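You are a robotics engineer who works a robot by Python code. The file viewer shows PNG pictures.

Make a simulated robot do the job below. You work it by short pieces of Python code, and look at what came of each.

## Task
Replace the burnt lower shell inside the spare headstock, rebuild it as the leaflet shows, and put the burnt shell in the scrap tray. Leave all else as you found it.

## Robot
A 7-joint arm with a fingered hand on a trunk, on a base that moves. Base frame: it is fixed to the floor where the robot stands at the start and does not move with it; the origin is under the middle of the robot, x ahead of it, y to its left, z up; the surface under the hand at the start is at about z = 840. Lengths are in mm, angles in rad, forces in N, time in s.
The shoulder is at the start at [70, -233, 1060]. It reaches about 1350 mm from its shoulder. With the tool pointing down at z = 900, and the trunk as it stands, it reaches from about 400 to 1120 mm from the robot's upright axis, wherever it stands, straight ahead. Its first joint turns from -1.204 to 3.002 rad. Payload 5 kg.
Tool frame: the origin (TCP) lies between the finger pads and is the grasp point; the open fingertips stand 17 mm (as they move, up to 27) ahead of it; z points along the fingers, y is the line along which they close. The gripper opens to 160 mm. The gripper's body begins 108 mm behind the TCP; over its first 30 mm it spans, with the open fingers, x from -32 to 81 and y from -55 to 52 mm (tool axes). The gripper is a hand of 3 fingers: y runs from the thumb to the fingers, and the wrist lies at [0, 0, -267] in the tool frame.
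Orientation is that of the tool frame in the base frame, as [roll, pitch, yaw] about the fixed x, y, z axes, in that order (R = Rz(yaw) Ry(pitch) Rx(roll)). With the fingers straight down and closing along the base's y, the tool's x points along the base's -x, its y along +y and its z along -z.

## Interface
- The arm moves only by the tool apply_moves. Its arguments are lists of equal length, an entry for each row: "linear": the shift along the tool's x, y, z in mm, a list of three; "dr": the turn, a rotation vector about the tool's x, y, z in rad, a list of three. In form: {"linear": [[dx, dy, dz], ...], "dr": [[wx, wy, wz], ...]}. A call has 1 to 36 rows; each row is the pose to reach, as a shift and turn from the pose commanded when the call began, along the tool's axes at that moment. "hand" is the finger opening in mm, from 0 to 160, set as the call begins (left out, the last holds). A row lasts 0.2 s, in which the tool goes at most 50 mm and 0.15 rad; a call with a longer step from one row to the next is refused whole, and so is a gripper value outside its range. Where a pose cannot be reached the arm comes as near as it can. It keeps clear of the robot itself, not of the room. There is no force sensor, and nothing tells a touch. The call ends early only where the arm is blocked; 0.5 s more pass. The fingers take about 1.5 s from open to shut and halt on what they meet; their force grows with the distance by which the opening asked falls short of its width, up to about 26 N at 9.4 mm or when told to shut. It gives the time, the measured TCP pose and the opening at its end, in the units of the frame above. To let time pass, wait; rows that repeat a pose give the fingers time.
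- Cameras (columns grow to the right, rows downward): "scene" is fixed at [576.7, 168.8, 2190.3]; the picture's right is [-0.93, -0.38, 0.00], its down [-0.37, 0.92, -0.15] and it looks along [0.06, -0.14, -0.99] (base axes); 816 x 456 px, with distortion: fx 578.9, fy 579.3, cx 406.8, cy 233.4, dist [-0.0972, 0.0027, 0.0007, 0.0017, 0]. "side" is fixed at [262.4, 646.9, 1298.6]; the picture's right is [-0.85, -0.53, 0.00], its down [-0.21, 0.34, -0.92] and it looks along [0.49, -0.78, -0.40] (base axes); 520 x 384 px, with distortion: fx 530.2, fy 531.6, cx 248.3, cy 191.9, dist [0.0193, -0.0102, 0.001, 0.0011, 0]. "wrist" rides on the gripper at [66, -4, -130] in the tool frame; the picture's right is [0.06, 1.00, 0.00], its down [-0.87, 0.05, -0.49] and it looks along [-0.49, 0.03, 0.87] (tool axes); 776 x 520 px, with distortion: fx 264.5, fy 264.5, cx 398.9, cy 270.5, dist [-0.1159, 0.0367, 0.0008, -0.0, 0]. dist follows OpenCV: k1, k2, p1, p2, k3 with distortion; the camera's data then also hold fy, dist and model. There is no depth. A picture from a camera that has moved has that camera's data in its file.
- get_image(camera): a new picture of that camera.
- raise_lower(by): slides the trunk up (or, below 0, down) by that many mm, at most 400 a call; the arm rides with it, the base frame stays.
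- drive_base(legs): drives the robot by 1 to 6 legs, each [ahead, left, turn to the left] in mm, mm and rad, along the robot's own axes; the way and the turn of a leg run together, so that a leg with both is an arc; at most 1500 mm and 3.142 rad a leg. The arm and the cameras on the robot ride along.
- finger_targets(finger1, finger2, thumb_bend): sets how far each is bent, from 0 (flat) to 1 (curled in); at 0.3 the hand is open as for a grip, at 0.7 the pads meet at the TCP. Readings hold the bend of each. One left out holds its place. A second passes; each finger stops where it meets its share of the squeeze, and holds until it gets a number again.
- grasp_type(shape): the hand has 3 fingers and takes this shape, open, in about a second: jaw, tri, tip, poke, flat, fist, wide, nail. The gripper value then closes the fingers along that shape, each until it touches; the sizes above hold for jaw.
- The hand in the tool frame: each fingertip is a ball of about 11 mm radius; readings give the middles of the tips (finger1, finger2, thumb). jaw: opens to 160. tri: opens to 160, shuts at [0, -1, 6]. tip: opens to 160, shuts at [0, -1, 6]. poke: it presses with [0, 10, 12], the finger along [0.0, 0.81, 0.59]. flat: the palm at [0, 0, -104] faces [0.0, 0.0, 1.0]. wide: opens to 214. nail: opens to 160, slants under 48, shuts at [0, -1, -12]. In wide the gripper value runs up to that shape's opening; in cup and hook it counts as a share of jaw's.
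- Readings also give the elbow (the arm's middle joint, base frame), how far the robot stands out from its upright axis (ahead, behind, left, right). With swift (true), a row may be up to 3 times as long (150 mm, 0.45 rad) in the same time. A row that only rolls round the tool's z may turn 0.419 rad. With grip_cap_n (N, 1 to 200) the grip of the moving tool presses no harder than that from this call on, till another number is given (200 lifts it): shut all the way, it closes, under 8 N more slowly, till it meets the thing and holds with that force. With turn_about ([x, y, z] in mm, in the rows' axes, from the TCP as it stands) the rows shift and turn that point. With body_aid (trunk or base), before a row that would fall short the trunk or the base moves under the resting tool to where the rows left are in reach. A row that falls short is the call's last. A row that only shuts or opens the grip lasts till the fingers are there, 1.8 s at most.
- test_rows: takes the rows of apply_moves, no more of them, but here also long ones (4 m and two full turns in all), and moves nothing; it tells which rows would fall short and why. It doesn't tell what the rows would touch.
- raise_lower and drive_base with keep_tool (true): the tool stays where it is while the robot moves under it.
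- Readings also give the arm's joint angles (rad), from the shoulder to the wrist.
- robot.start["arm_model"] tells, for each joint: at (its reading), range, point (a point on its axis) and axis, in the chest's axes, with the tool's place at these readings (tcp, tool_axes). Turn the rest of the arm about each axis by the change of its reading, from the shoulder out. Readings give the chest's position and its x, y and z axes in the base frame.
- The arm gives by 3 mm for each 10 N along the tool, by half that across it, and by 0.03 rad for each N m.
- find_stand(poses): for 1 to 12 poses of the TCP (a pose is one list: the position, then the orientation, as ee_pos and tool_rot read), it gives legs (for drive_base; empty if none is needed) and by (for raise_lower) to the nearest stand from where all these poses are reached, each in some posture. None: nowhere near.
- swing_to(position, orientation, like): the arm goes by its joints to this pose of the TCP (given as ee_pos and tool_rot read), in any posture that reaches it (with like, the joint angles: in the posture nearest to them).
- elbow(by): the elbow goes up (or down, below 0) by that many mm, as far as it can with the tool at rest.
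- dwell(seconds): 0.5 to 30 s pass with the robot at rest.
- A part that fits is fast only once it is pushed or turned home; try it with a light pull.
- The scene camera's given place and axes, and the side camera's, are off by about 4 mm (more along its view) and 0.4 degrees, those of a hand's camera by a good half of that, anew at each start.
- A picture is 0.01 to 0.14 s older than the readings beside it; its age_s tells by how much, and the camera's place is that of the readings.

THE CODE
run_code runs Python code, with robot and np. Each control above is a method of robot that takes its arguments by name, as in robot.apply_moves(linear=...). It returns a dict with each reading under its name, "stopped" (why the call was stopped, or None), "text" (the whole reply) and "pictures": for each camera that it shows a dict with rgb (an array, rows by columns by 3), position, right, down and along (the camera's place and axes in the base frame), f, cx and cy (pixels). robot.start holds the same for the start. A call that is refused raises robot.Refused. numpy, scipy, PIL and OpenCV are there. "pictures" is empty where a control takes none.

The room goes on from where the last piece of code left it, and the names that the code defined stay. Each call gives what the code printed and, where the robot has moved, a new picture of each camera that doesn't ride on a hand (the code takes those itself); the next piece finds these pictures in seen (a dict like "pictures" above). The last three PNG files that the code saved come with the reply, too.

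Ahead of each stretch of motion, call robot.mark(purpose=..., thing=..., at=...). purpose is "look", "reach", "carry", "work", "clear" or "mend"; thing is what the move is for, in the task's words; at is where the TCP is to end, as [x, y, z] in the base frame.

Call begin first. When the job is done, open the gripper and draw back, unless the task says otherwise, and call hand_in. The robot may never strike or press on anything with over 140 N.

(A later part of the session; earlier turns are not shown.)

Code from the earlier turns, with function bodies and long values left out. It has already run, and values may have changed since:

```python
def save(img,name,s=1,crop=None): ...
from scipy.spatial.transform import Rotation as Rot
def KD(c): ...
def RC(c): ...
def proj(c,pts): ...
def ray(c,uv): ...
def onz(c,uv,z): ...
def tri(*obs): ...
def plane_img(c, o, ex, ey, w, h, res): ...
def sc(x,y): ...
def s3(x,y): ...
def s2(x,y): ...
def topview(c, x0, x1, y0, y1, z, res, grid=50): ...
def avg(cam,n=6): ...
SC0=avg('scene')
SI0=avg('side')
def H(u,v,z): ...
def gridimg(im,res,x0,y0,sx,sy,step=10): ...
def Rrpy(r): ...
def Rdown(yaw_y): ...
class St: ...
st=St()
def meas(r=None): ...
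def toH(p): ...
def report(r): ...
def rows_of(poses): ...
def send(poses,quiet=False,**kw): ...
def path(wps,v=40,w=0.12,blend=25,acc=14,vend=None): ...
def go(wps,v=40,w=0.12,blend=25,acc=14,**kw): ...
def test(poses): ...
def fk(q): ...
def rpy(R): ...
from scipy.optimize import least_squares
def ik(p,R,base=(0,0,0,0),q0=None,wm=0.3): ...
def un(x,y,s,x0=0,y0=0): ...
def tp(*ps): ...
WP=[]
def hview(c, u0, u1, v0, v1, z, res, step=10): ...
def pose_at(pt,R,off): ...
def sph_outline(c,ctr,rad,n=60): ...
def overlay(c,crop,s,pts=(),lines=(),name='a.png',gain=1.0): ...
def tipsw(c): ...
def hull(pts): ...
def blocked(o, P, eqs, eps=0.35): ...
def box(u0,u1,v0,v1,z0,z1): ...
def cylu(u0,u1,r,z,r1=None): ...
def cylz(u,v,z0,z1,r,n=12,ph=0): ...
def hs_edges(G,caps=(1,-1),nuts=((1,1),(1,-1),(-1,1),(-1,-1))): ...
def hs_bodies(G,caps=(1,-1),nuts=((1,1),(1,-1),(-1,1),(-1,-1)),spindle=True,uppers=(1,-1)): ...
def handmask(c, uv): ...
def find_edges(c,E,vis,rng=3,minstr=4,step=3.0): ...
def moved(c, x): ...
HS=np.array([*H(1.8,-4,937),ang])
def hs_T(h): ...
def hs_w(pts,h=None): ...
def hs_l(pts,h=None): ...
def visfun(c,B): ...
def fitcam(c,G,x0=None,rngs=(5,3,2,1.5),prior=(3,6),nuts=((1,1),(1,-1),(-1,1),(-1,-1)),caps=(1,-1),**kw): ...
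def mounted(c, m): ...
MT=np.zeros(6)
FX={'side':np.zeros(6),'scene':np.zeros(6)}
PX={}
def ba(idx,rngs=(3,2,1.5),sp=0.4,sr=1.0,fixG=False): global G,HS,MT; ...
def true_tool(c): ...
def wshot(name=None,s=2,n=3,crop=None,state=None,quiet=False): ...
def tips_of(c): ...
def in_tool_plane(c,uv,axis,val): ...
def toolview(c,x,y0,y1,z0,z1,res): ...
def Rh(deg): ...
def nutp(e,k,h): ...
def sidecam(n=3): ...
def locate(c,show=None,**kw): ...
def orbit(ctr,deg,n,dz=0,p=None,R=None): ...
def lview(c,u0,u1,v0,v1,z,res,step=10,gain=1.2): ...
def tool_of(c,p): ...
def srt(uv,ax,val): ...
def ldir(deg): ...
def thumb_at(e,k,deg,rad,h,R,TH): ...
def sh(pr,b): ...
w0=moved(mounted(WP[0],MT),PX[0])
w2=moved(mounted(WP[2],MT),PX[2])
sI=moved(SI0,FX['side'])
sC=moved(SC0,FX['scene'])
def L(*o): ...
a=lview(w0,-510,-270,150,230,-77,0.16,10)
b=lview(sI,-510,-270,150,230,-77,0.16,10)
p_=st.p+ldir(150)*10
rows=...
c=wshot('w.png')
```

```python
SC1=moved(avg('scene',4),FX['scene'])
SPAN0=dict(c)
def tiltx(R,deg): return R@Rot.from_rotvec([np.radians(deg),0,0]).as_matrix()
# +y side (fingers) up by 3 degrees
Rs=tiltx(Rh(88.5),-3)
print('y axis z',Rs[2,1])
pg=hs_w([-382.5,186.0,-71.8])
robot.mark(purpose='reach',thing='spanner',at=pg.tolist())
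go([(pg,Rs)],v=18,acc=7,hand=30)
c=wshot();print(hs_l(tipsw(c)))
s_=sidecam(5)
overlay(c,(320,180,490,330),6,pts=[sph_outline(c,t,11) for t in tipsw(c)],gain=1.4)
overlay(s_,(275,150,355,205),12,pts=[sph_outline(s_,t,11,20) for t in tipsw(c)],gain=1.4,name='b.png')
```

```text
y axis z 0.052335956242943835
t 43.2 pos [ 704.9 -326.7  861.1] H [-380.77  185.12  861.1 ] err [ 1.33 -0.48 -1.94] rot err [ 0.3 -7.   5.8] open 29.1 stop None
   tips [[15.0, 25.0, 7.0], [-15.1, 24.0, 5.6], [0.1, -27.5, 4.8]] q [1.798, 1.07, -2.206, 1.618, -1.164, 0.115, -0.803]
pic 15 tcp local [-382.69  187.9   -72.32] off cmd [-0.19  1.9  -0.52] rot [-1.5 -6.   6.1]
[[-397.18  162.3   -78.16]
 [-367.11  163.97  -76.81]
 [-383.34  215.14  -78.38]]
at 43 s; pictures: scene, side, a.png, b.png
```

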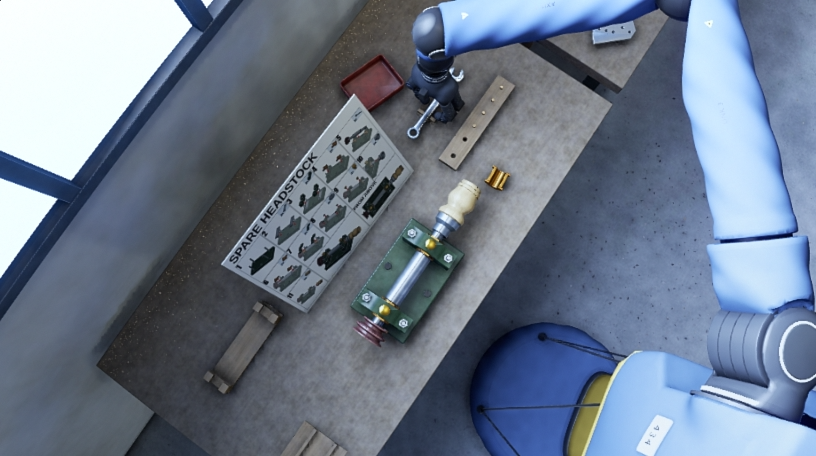

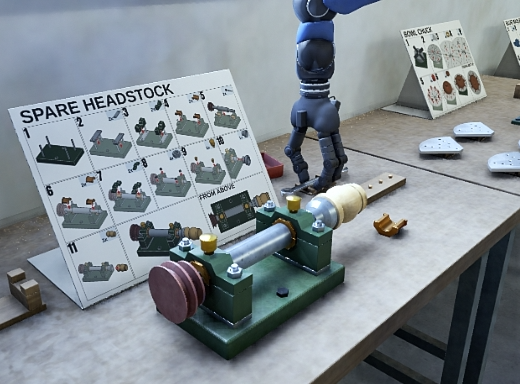

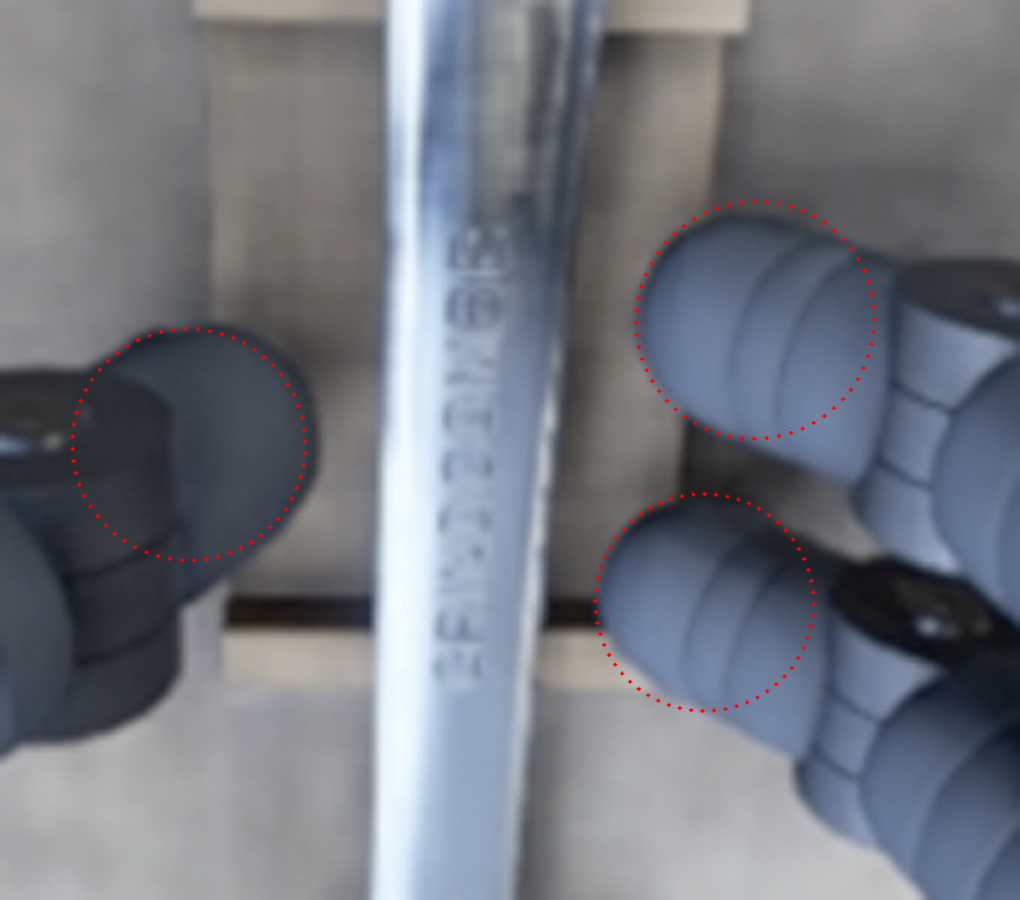

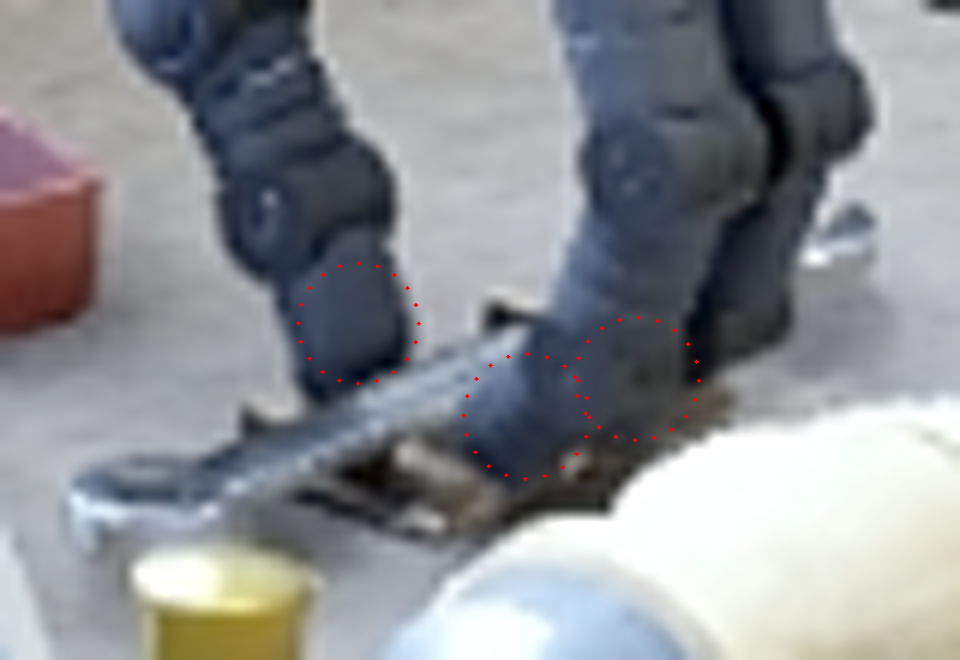

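```python
send([(st.p,st.R)],hand=0)
c=wshot();print(hs_l(tipsw(c)),st.last['bend'])
overlay(c,(320,180,490,330),5,pts=[sph_outline(c,t,11) for t in tipsw(c)],gain=1.4)
```

```text
t 43.9 pos [ 704.6 -326.6  861.4] H [-380.73  184.8   861.4 ] err [ 1.03 -0.38 -1.64] rot err [-0.7 -2.7  7.8] open 18.5 stop None
   tips [[14.9, 17.5, 6.7], [-15.0, 21.3, 6.8], [-1.0, -25.2, 4.9]] q [1.799, 1.07, -2.208, 1.618, -1.166, 0.115, -0.805]
pic 16 tcp local [-382.67  187.46  -72.02] off cmd [-0.17  1.46 -0.22] rot [-1.5 -5.6  8.6]
[[-397.26  169.41  -77.9 ]
 [-367.3   166.13  -77.83]
 [-382.11  212.42  -78.09]] [0.67, 0.65, 0.64]
at 44 s; pictures: scene, side, a.png
```

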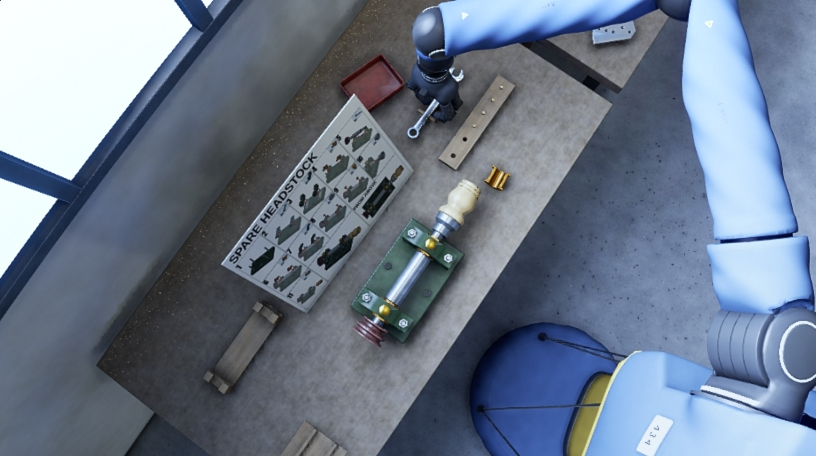

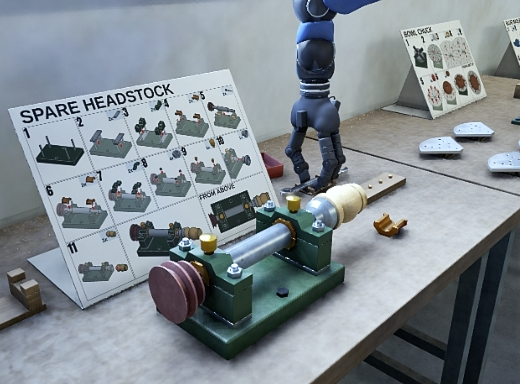

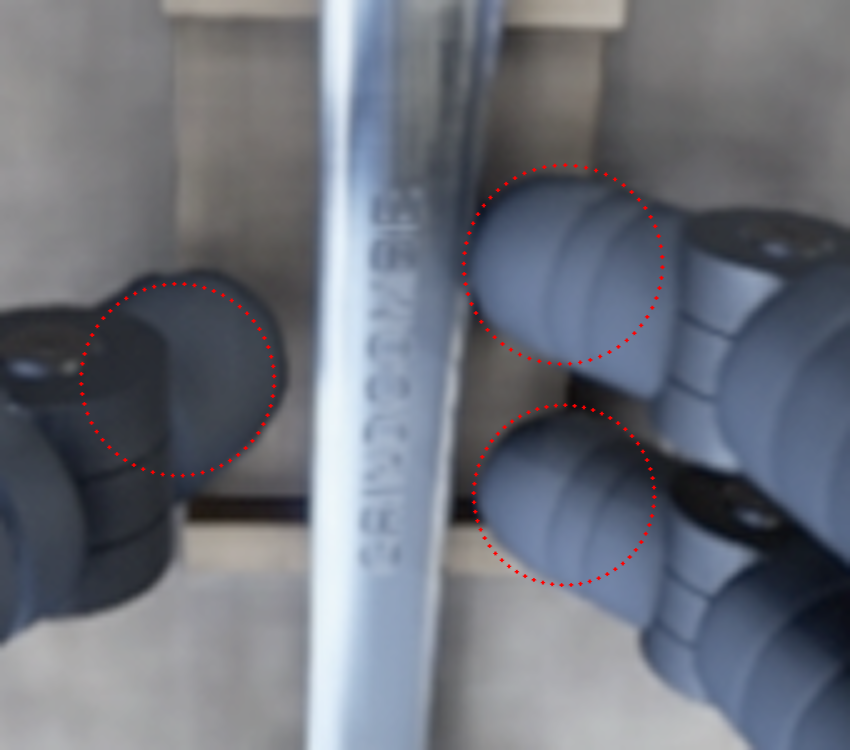

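```python
robot.mark(purpose='mend',thing='spanner',at=st.p.tolist())
p0=st.p.copy()
send([(p0+[0,0,3],st.R),(p0+[0,0,5.5],st.R),(p0+[0,0,5.5],st.R)],hand=19.5)
send([(p0+[0,0,2],st.R),(p0+[0,0,-0.5],st.R)])
send([(st.p,st.R)],hand=0)
c=wshot();print(hs_l(tipsw(c)),st.last['bend'])
overlay(c,(320,180,490,330),5,pts=[sph_outline(c,t,11) for t in tipsw(c)],gain=1.4)
```

```text
t 44.8 pos [ 704.3 -325.5  866.8] H [-379.73  184.27  866.8 ] err [ 0.73  0.72 -1.74] rot err [-0.7 -6.8  4.8] open 18.4 stop None
   tips [[15.1, 20.3, 6.8], [-15.6, 20.8, 6.7], [-0.2, -19.9, 5.2]] q [1.803, 1.072, -2.204, 1.621, -1.171, 0.115, -0.801]
t 45.5 pos [ 705.1 -325.7  864.1] H [-379.75  185.09  864.1 ] err [1.53 0.52 1.56] rot err [ 1.3 -7.3  7.8] open 19.6 stop None
   tips [[15.1, 20.3, 6.8], [-15.5, 20.4, 5.4], [0.4, -22.2, 4.4]] q [1.798, 1.072, -2.203, 1.62, -1.166, 0.113, -0.803]
t 46.2 pos [ 705.2 -325.9  864.1] H [-379.92  185.23  864.1 ] err [1.63 0.32 1.56] rot err [-2.3 -9.5  7.8] open 13.5 stop None
   tips [[14.5, 16.7, 7.4], [-15.6, 18.0, 5.2], [1.0, -18.9, 4.5]] q [1.798, 1.072, -2.203, 1.62, -1.166, 0.112, -0.803]
pic 17 tcp local [-381.91  187.66  -69.35] off cmd [0.59 1.66 2.95] rot [-0.8 -9.4  7.5]
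[[-396.08  170.39  -76.04]
 [-365.97  169.75  -73.74]
 [-383.25  206.33  -74.66]] [0.67, 0.66, 0.67]
at 46 s; pictures: scene, side, a.png
```

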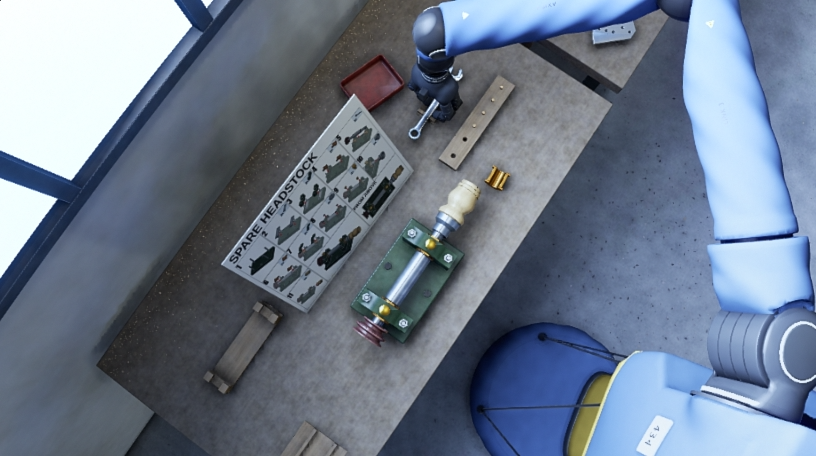

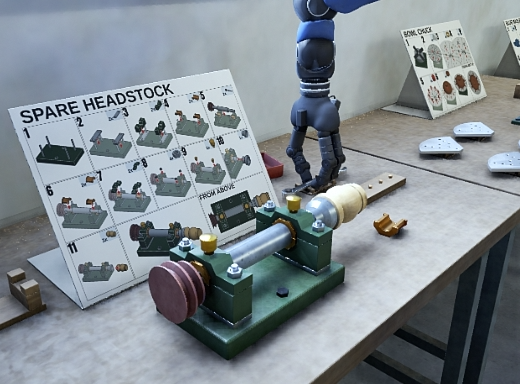

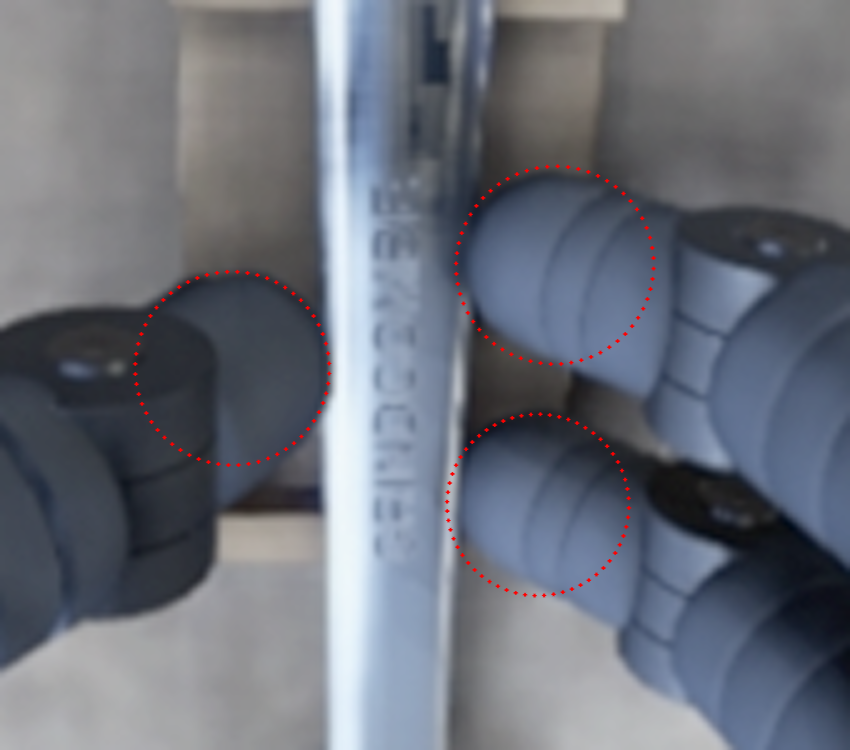

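```python
robot.mark(purpose='carry',thing='spanner',at=(st.p+[0,0,60]).tolist())
go([(st.p+[0,0,60],st.R)],v=14,acc=5)
c=wshot('w.png',s=3,crop=(280,0,520,400));print(hs_l(tipsw(c)),st.last['bend'])
s_=sidecam(6);sc_=moved(avg('scene',4),FX['scene'])
overlay(s_,(270,115,360,185),12,pts=[sph_outline(s_,t,11,20) for t in tipsw(c)],gain=1.2,name='b.png')
```

```text
t 48.3 pos [ 704.6 -326.6  921.6] H [-380.73  184.8   921.6 ] err [ 1.03 -0.38 -0.94] rot err [-2.1 -0.3  5.8] open 5.1 stop None
   tips [[15.3, 11.3, 4.9], [-15.1, 9.1, 4.4], [-0.3, -11.5, 2.9]] q [1.881, 1.086, -2.192, 1.648, -1.257, 0.145, -0.799]
pic 18 tcp local [-382.85  188.12  -13.8 ] off cmd [-0.35  2.12 -1.5 ] rot [-2.3  0.1  4.9]
[[-397.91  176.26  -18.08]
 [-367.56  179.13  -17.76]
 [-382.8   199.46  -17.3 ]] [0.7, 0.71, 0.69]
at 48 s; pictures: scene, side, w.png, b.png
```

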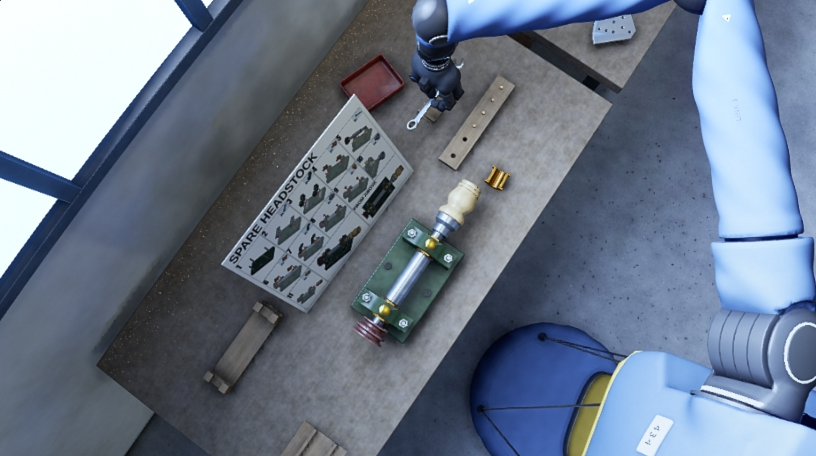

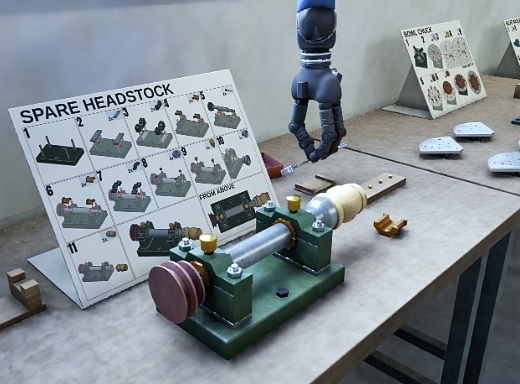

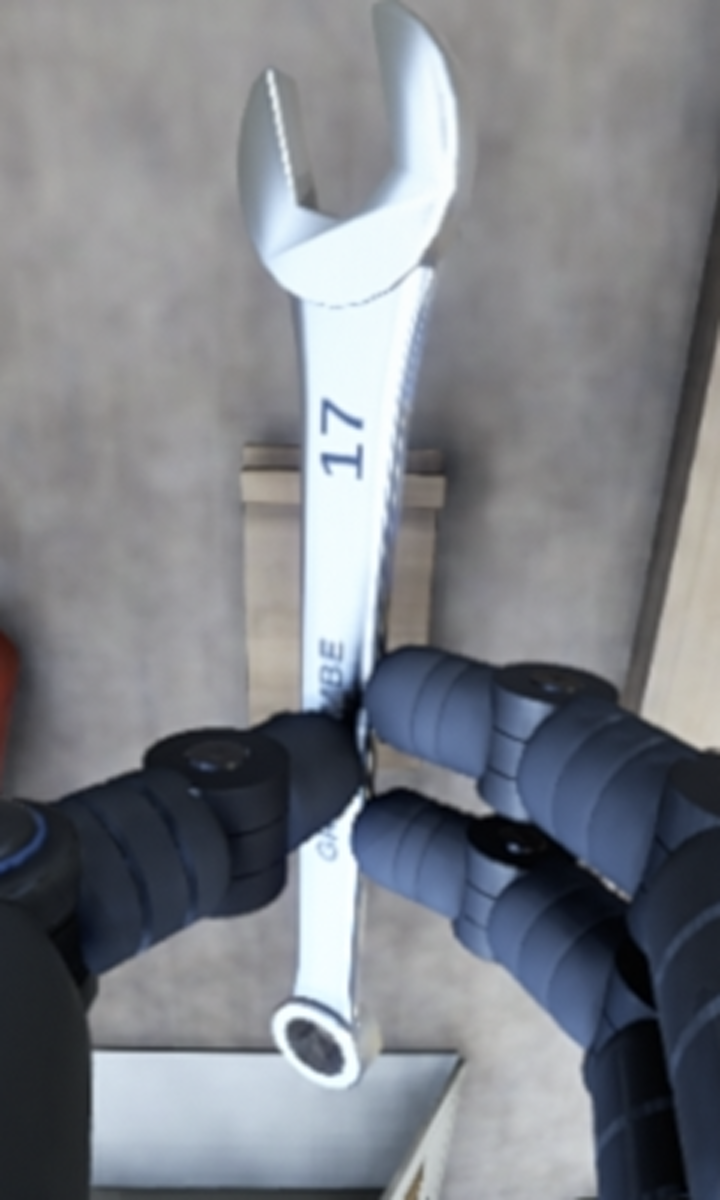

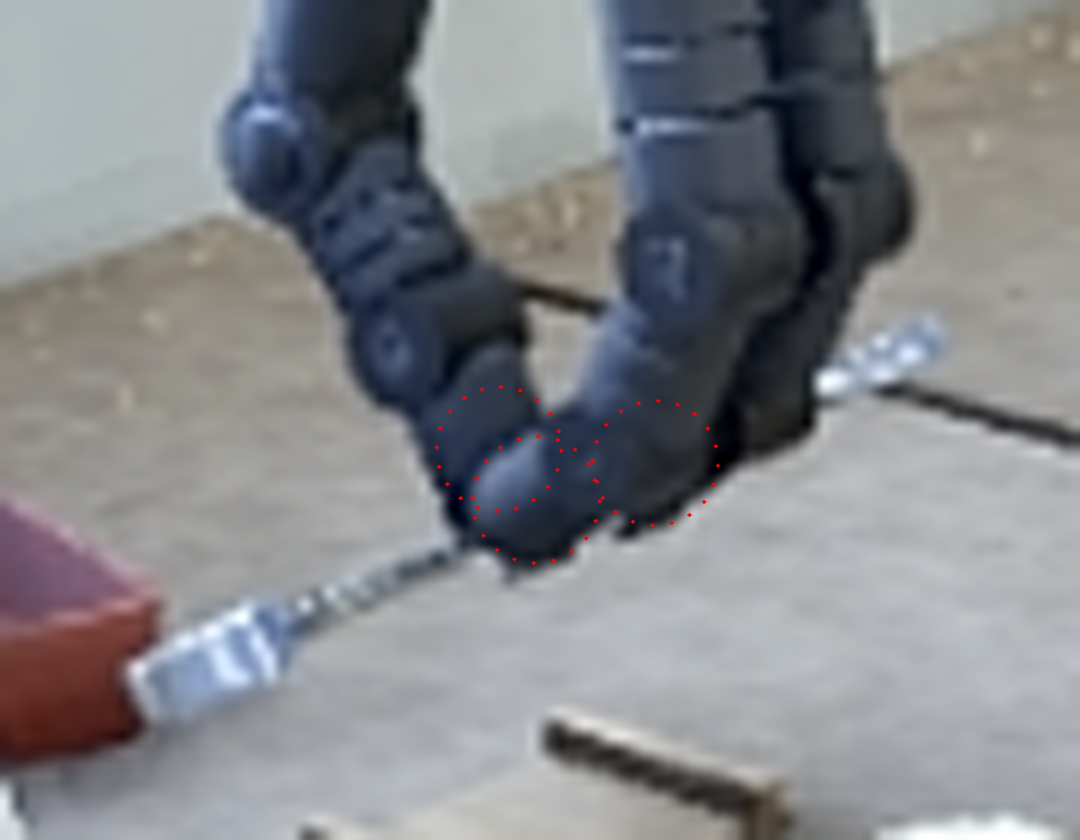

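```python
c14=mounted(WP[14],MT)
def relift(c,uv,z0,z1): # point seen at (u,v) in the view rectified at z0, really at z1
    o=hs_l(c['position']);p=np.array([*uv,z0]);return o+(p-o)*(z1-o[2])/(z0-o[2])
zt=-78.5
SPP={'tipN':relift(c14,(-495.2,184.3),-78,zt),'tipF':relift(c14,(-490.2,202.3),-78,zt),'corN':relift(c14,(-477.6,180.2),-78,zt),'corF':relift(c14,(-472.9,196.9),-78,zt),
 'sh':relift(c14,(-463.5,173.3),-78,-81),'one':relift(c14,(-437,184.5),-78,-80),'ring':np.array([-296.5,189.5,-75.5])}
print(L((c14,s2(789,634)),(w0,un(1257,668,6))),L((c14,s2(778,91)),(w0,un(25,337,6))),L((c14,s2(795,163)),(w0,un(205,388,6))))
O=np.array([-480,189.8,-82.5])
c=mounted(WP[18],MT)
ob={'tipN':(378,3),'tipF':(269,68),'corF':(299,205),'corN':(391,172),'sh':(431,265),'ring':(316,1043)}
def sp_pose(x): return Rot.from_rotvec(x[3:]).as_matrix(),x[:3]
A=np.array([[-1,0,0],[0,-1,0],[0,0,-1.]])   # local (u,v,z) -> spanner axes like the tool's
def sp_pt(x,q):
    R_,t=sp_pose(x);return t+R_@(A@(np.array(q)-O))
def f(x):
    out=[]
    for k,uv in ob.items(): out+=list(proj(c,c['tcp']+c['R']@sp_pt(x,SPP[k]))[0]-un(*uv,3,280,0))
    out+=list(0.7*(proj(s_,c['tcp']+c['R']@sp_pt(x,[-296,189.5,-80]))[0]-un(205,668,12,270,115)))
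    return np.array(out)
s=least_squares(f,[97,0,10,-0.6,0,0]);x=s.x
print(x[:3],np.degrees(x[3:]),s.fun)
for q in([-382,179.5,-80],[-382,179.5,-85.5],[-382,196.3,-80],[-382,196.3,-85.5]): print(sp_pt(x,q))
print(c['tips'])
```

```text
(array([-295.88,  188.89,  -78.35]), array([0.1, 0.1])) (array([-490.24,  202.85,  -79.51]), array([0.4, 0.4])) (array([-472.47,  198.59,  -81.32]), array([2., 2.]))
[99.33 -6.99 14.85] [-34.     2.45  -0.74] [-1.66  0.8   0.26  1.02 -0.35 -0.09  0.22 -3.81  2.    2.31 -0.71 -0.33  0.61  0.  ]
[ 1.32  2.54 10.59]
[ 1.56  5.62 15.15]
[  1.32 -11.38  19.99]
[ 1.56 -8.31 24.55]
[[15.3, 11.3, 4.9], [-15.1, 9.1, 4.4], [-0.3, -11.5, 2.9]]
at 48 s; pictures: none, as the robot has not moved
```

```python
print('rim near corner',L((c14,s2(562,440)),(sI,un(183,122,8,260,150)),(SC1,(405,86))))
for z in(-68,-62):
    a=lview(c14,-500,-270,230,420,z,0.3,20);b=lview(SC1,-500,-270,230,420,z,0.3,20)
    save(np.hstack([a,b]),f'o{-z}.png')
```

```text
rim near corner (array([-381.79,  274.  ,  -68.97]), array([3.1, 4.1, 3.4]))
at 48 s; pictures: o68.png, o62.png
```

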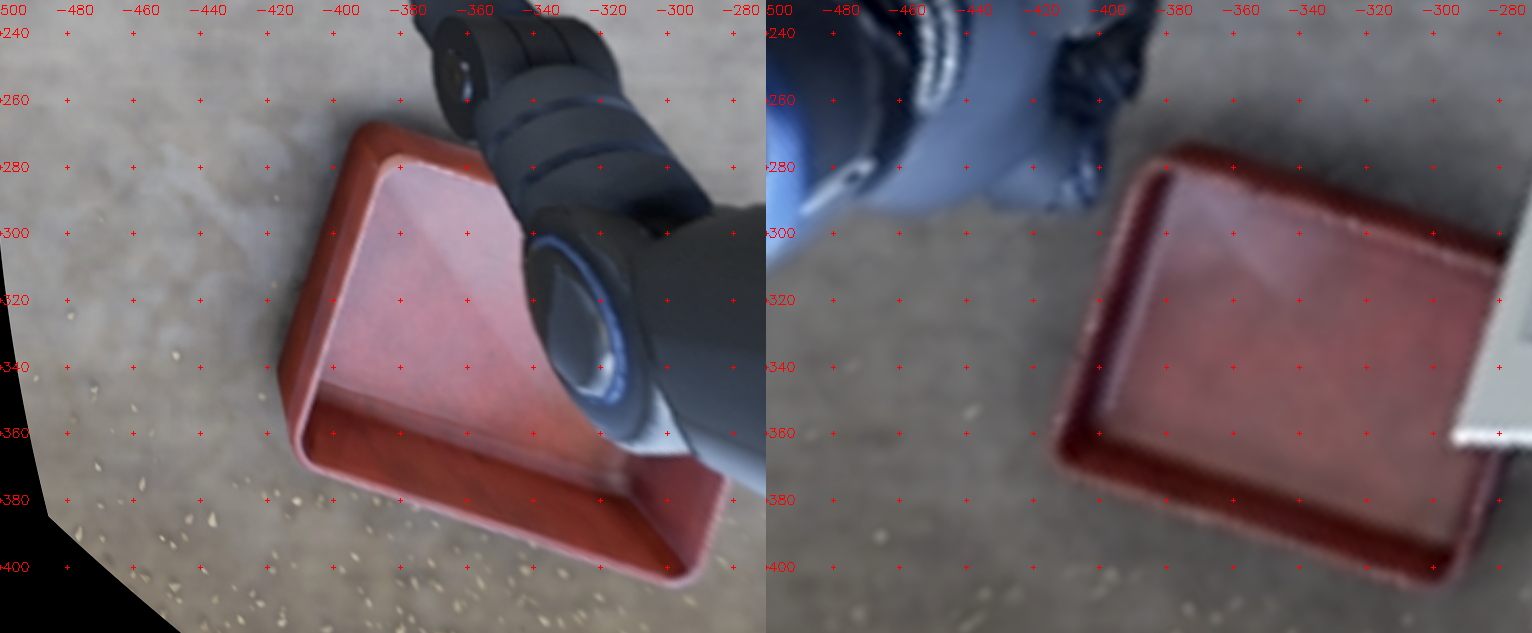

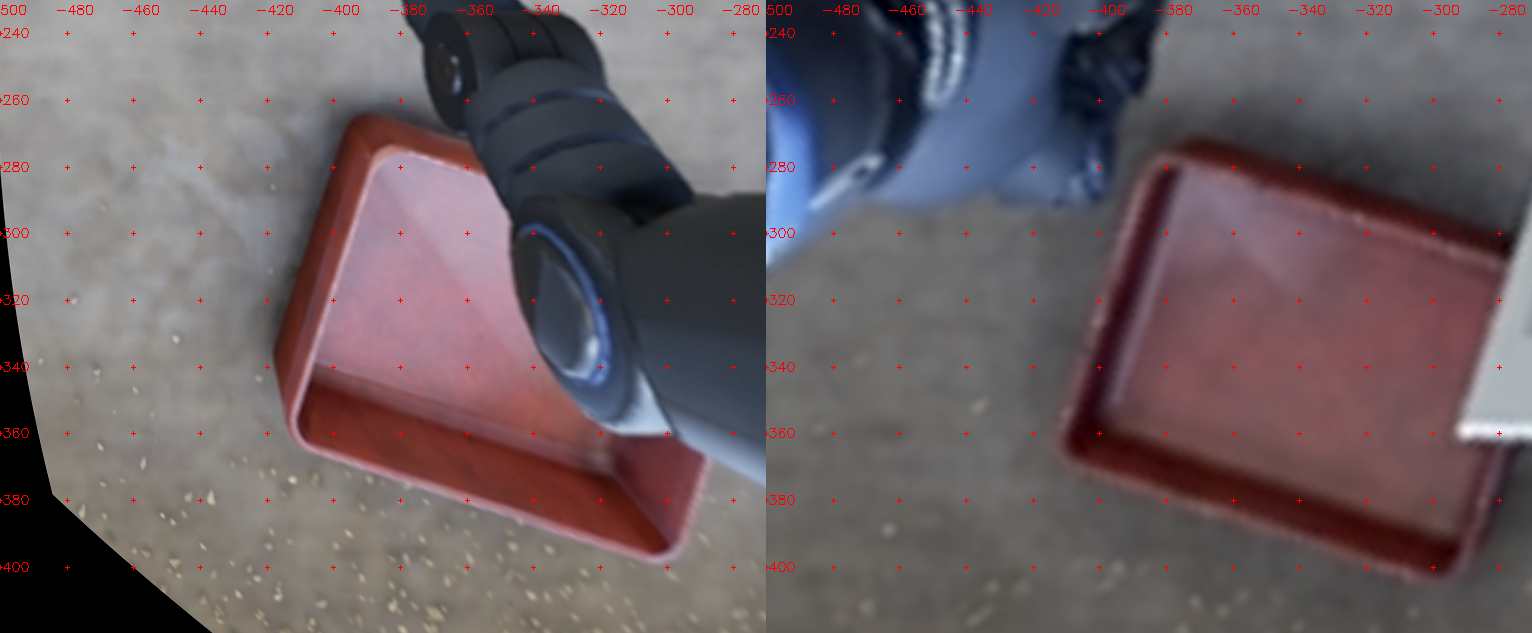

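```python
TRAY=np.array([-339.5,340.5,-68.]);TA=-17.6
Rsp,tsp=sp_pose(x)
low=sp_pt(x,[-384,196.3,-85.5])+[0,0,-1]
mid=sp_pt(x,[-384,188,-82.7])
Rp=Rh(90+TA)@Rot.from_rotvec([np.radians(8),0,0]).as_matrix()@Rot.from_rotvec([0,np.radians(-2.4),0]).as_matrix()
print('spanner axis',hs_T(HS)[0].T@Rp@Rsp[:,0],'y',hs_T(HS)[0].T@Rp@Rsp[:,1])
pp=hs_w(TRAY)-Rp@mid; pp[2]=hs_w(TRAY)[2]-(Rp@low)[2]+0.3
print(hs_l(pp))
robot.mark(purpose='mend',thing='spanner',at=pp.tolist())
go([(pp+[0,0,30],Rp,30),(pp,Rp,8)],v=30,acc=8,blend=12)
c=wshot('w.png',s=3,crop=(230,0,560,400))
s_=sidecam(4);save(s_['rgb'],'b.png',10,(245,120,335,195))
```

```text
spanner axis [-0.96 -0.28 -0.  ] y [ 0.25 -0.86  0.44]
[-335.27  336.1   -45.49]
t 51.0 pos [ 861.2 -312.3  891. ] H [-332.58  334.5   891.  ] err [0.84 0.56 1.65] rot err [-2.6  0.5  1.9] open 0.0 stop None
   tips [[15.1, 4.2, 4.0], [-15.0, 4.9, 4.9], [-0.5, -3.4, 3.4]] q [1.751, 0.918, -2.126, 1.4, -1.073, 0.07, -0.55]
pic 19 tcp local [-334.36  337.25  -42.5 ] off cmd [0.91 1.15 2.99] rot [-4.8 -0.9  1.9]
at 51 s; pictures: scene, side, w.png, b.png
```

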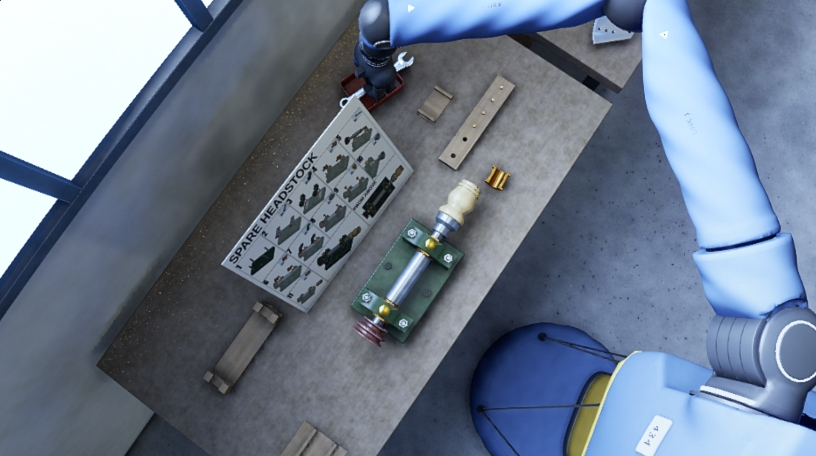

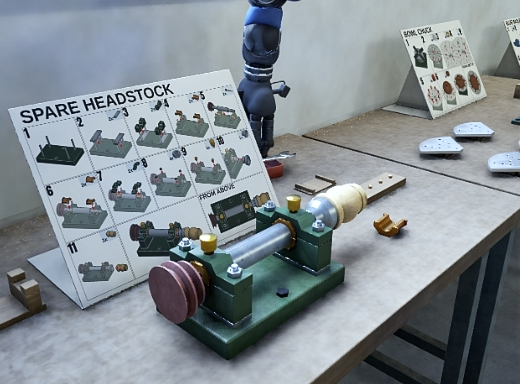

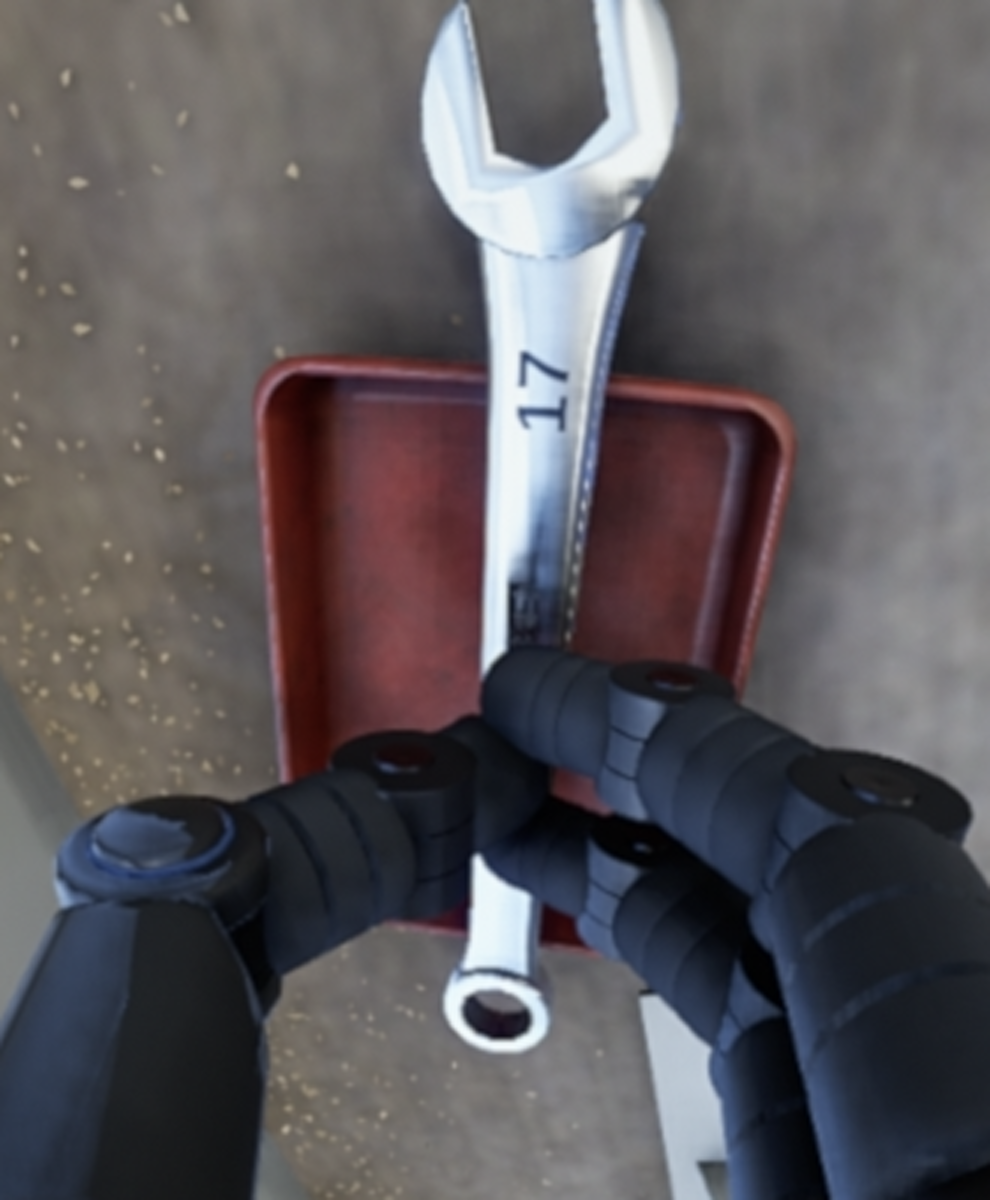

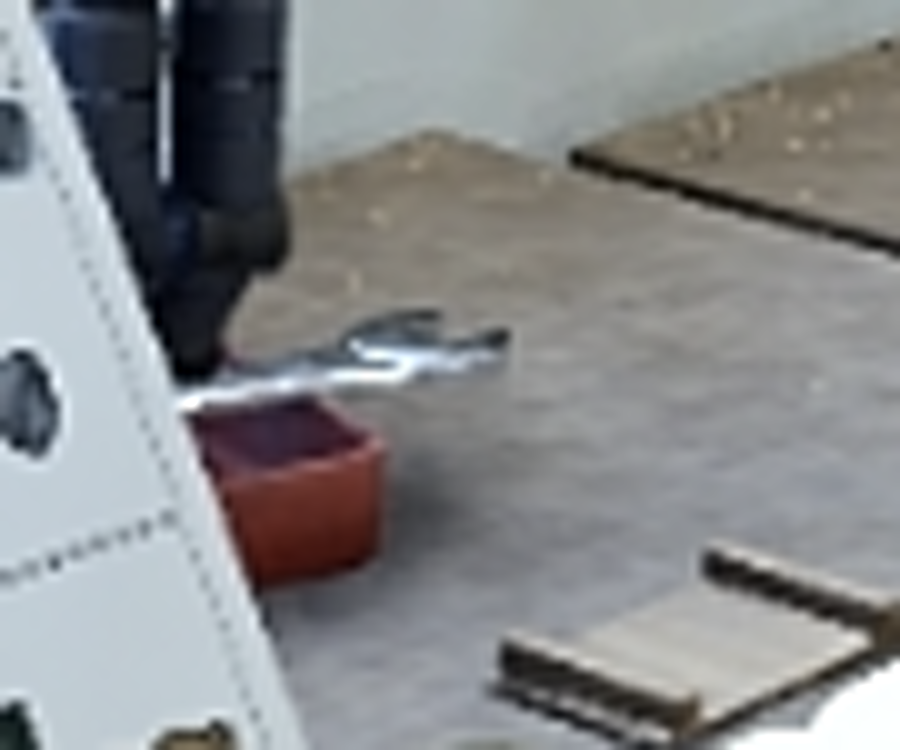

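```python
c=mounted(WP[19],MT)
SPP['back']=np.array([-458.7,189.5,-79.5]);SPP['ring']=np.array([-295.9,188.9,-77.5])
ob={'corF':(496,152),'corN':(609,116),'sh':(641,226),'ring':(497,1014),'back':(547,258)}
def f(x):
    out=[]
    for k,uv in ob.items(): out+=list(proj(c,c['tcp']+c['R']@sp_pt(x,SPP[k]))[0]-un(*uv,3,230,0))
    out+=list(1.0*(proj(s_,c['tcp']+c['R']@sp_pt(x,SPP['tipN']))[0]-un(508,332,10,245,120)))
    out+=list(1.0*(proj(s_,c['tcp']+c['R']@sp_pt(x,SPP['tipF']))[0]-un(438,314,10,245,120)))
    return np.array(out)
s=least_squares(f,[97,0,10,0,0,0]);x=s.x
print(x[:3],np.degrees(x[3:]),s.fun)
for q in([-382,179.5,-80],[-382,179.5,-85.5],[-382,196.3,-80],[-382,196.3,-85.5],[-447,188,-85.5],[-321,188,-85.5]): print(sp_pt(x,q),hs_l(c['tcp']+c['R']@sp_pt(x,q)))
print(c['tips'],st.last['bend'])
```

```text
[107.29  -0.37  20.26] [-7.54  1.14 -0.67] [ 0.23 -0.67  0.1   0.06  1.8   0.83  0.38 -0.05 -2.53 -0.11 -0.52  0.7   0.58  0.51]
[ 9.37 10.79 18.3 ] [-340.22  327.    -62.49]
[ 9.48 11.51 23.75] [-340.15  327.08  -67.99]
[ 9.19 -5.86 20.5 ] [-345.01  343.1   -62.29]
[ 9.31 -5.14 25.96] [-344.94  343.19  -67.79]
[74.38  2.24 23.63] [-404.87  316.7   -68.99]
[-51.59   3.88  26.03] [-284.11  352.62  -66.85]
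[[15.1, 4.2, 4.0], [-15.0, 4.9, 4.9], [-0.5, -3.4, 3.4]] [0.73, 0.72, 0.71]
at 51 s; pictures: none, as the robot has not moved
```

```python
p0=st.p.copy()
send([(p0+[0,0,1.5],st.R)]*3,hand=38)
go([(hs_w([-340.5,335.5,-50]),Rh(90+TA+1))],v=10,acc=6)
c=wshot('w.png',s=3,crop=(230,0,560,400))
s_=sidecam(4);save(s_['rgb'],'b.png',10,(245,120,335,195))
```

```text
t 52.2 pos [ 861.5 -312.6  891.8] H [-332.81  334.86  891.8 ] err [1.14 0.26 0.95] rot err [-0.8 -0.5  2.9] open 38.9 stop None
   tips [[14.8, 29.5, 6.0], [-15.2, 29.6, 7.4], [-0.5, -30.9, 4.2]] q [1.751, 0.918, -2.126, 1.401, -1.072, 0.07, -0.552]
t 53.3 pos [ 860.5 -317.5  884. ] H [-337.81  334.95  884.  ] err [ 1.87  0.33 -0.84] rot err [-1.3 -2.3  5.3] open 38.7 stop None
   tips [[14.8, 29.5, 6.0], [-14.8, 28.8, 5.7], [-0.5, -30.9, 4.2]] q [1.737, 0.834, -2.162, 1.246, -1.155, 0.241, -0.635]
pic 20 tcp local [-339.15  337.9   -49.06] off cmd [1.35 2.4  0.94] rot [-2.7 -1.3  5.1]
at 53 s; pictures: scene, side, w.png, b.png
```

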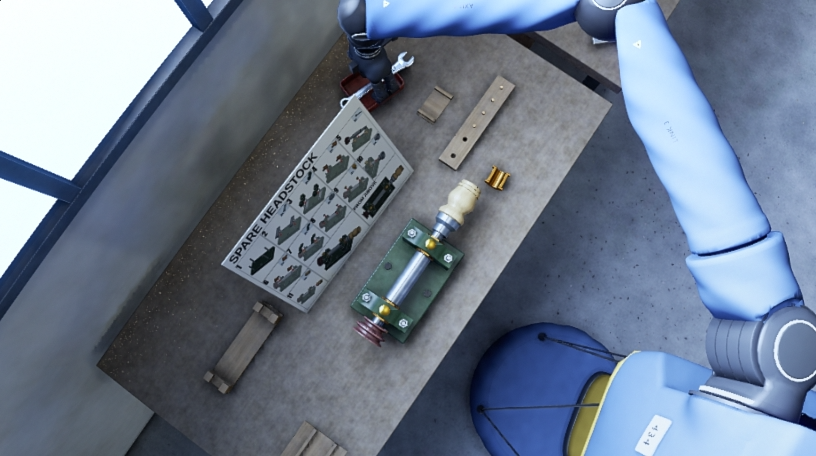

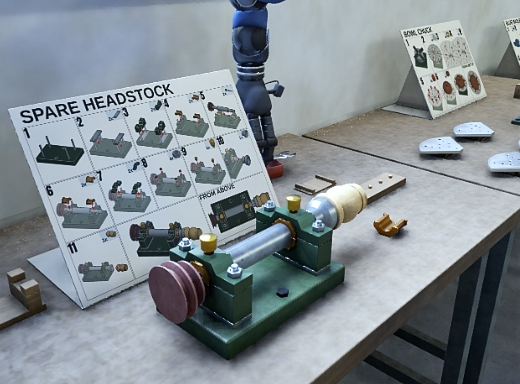

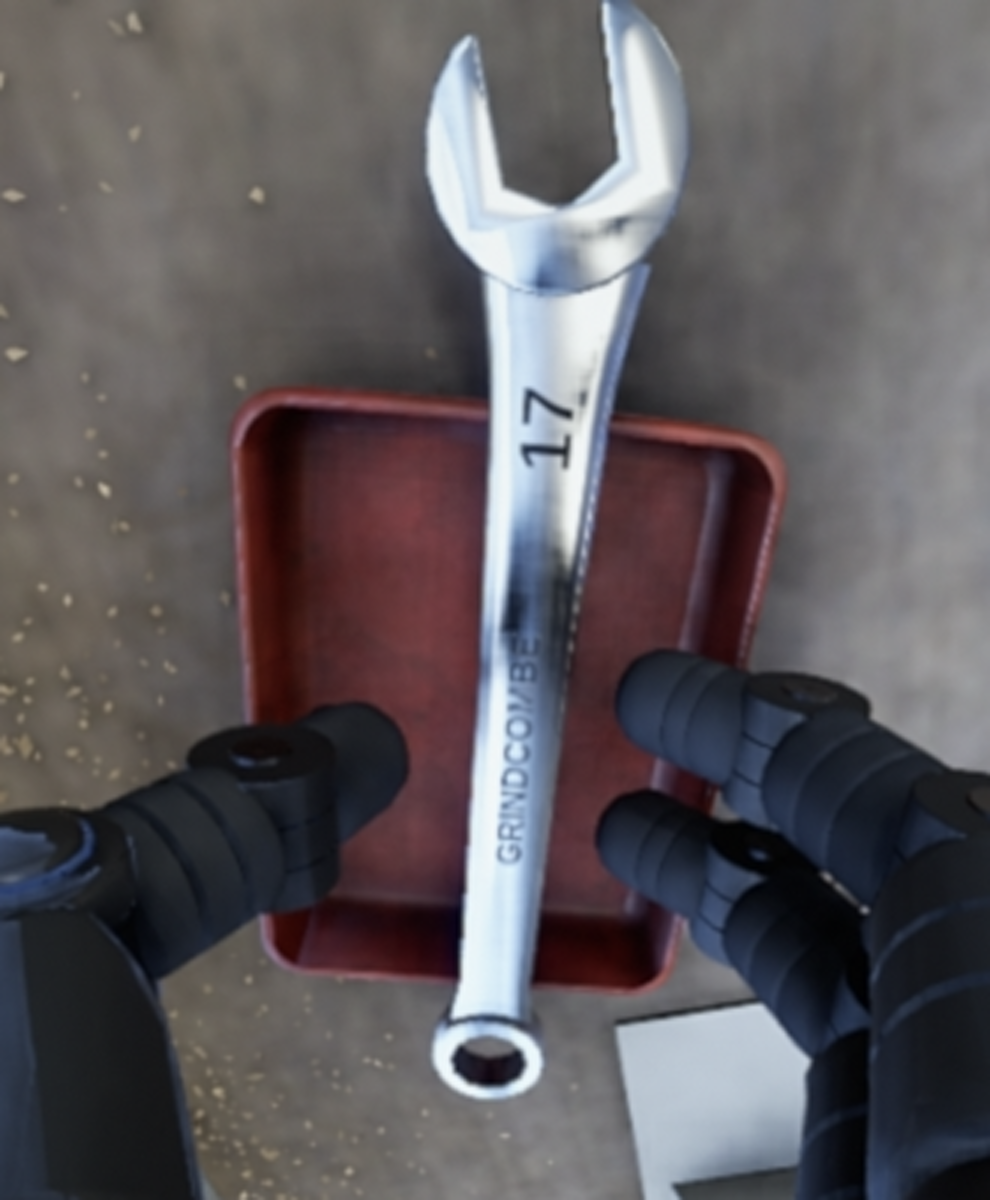

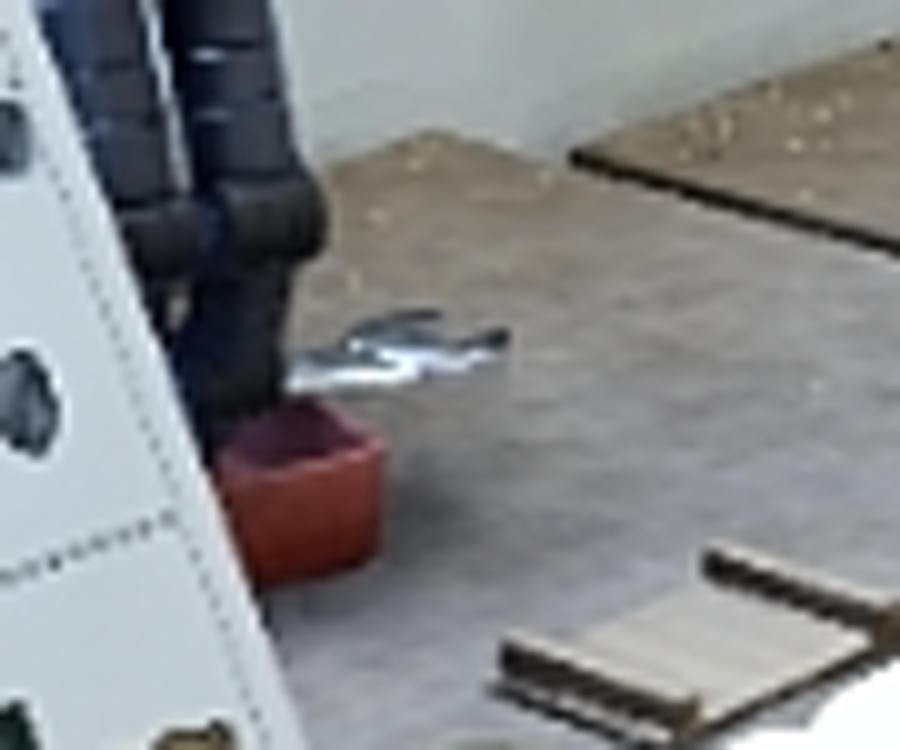

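```python
zt=-79.3
for k,uv in dict(tipN=(-495.2,184.3),tipF=(-490.2,202.3),corN=(-477.6,180.2),corF=(-472.9,196.9),back=(-458.7,189.5)).items(): SPP[k]=relift(c14,uv,-78,zt)
SPP['ring']=np.array([-295.9,188.9,-78.2])
c=mounted(WP[20],MT)
ob={'tipN':(607,2),'tipF':(472,37),'corF':(503,187),'corN':(619,161),'sh':(648,265),'ring':(489,1057),'back':(550,293)}
def f(x,ws=1):
    out=[]
    for k,uv in ob.items(): out+=list(proj(c,c['tcp']+c['R']@sp_pt(x,SPP[k]))[0]-un(*uv,3,230,0))
    out+=list(ws*(proj(s_,c['tcp']+c['R']@sp_pt(x,SPP['tipN']))[0]-un(508,332,10,245,120)))
    out+=list(ws*(proj(s_,c['tcp']+c['R']@sp_pt(x,SPP['tipF']))[0]-un(438,314,10,245,120)))
    up=c['R']@sp_pose(x)[0][:,2];out+=list(up[:2]*300)
    return np.array(out)
for ws in(0,1):
    s=least_squares(f,[97,0,10,0,0,0],args=(ws,));x=s.x
    print(x[:3],np.degrees(x[3:]),s.fun)
    for q in([-382,179.5,-82.7],[-382,196.3,-82.7]): print(sp_pt(x,q),hs_l(c['tcp']+c['R']@sp_pt(x,q)))
c19=mounted(WP[19],MT)
print('rim',L((c,un(772,447,3,230,0)),(c14,s2(562,440)),(s_,un(378,440,10,245,120))))
```

```text
[101.36   0.7   14.83] [-0.13 -0.17  0.34] [-0.52 -0.06  0.35 -0.05  0.19 -0.63  0.04 -1.03  1.39  1.68  0.24 -0.63 -1.6   0.57 -0.   -0.    0.   -0.    0.2   0.31]
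[ 3.3  10.43 14.72] [-339.43  327.    -63.8 ]
[ 3.4  -6.37 14.76] [-344.24  343.09  -63.8 ]
[101.38   0.71  14.91] [-0.13 -0.18  0.34] [-0.52 -0.03  0.37 -0.03  0.2  -0.63  0.03 -1.03  1.38  1.66  0.25 -0.7  -1.59  0.55 -0.58 -0.11  0.49 -0.18  0.22  0.34]
[ 3.32 10.43 14.78] [-339.44  326.99  -63.86]
[ 3.42 -6.37 14.82] [-344.26  343.08  -63.86]
rim (array([-384.29,  277.67,  -67.79]), array([1.8, 4.6, 3.6]))
at 53 s; pictures: none, as the robot has not moved
```

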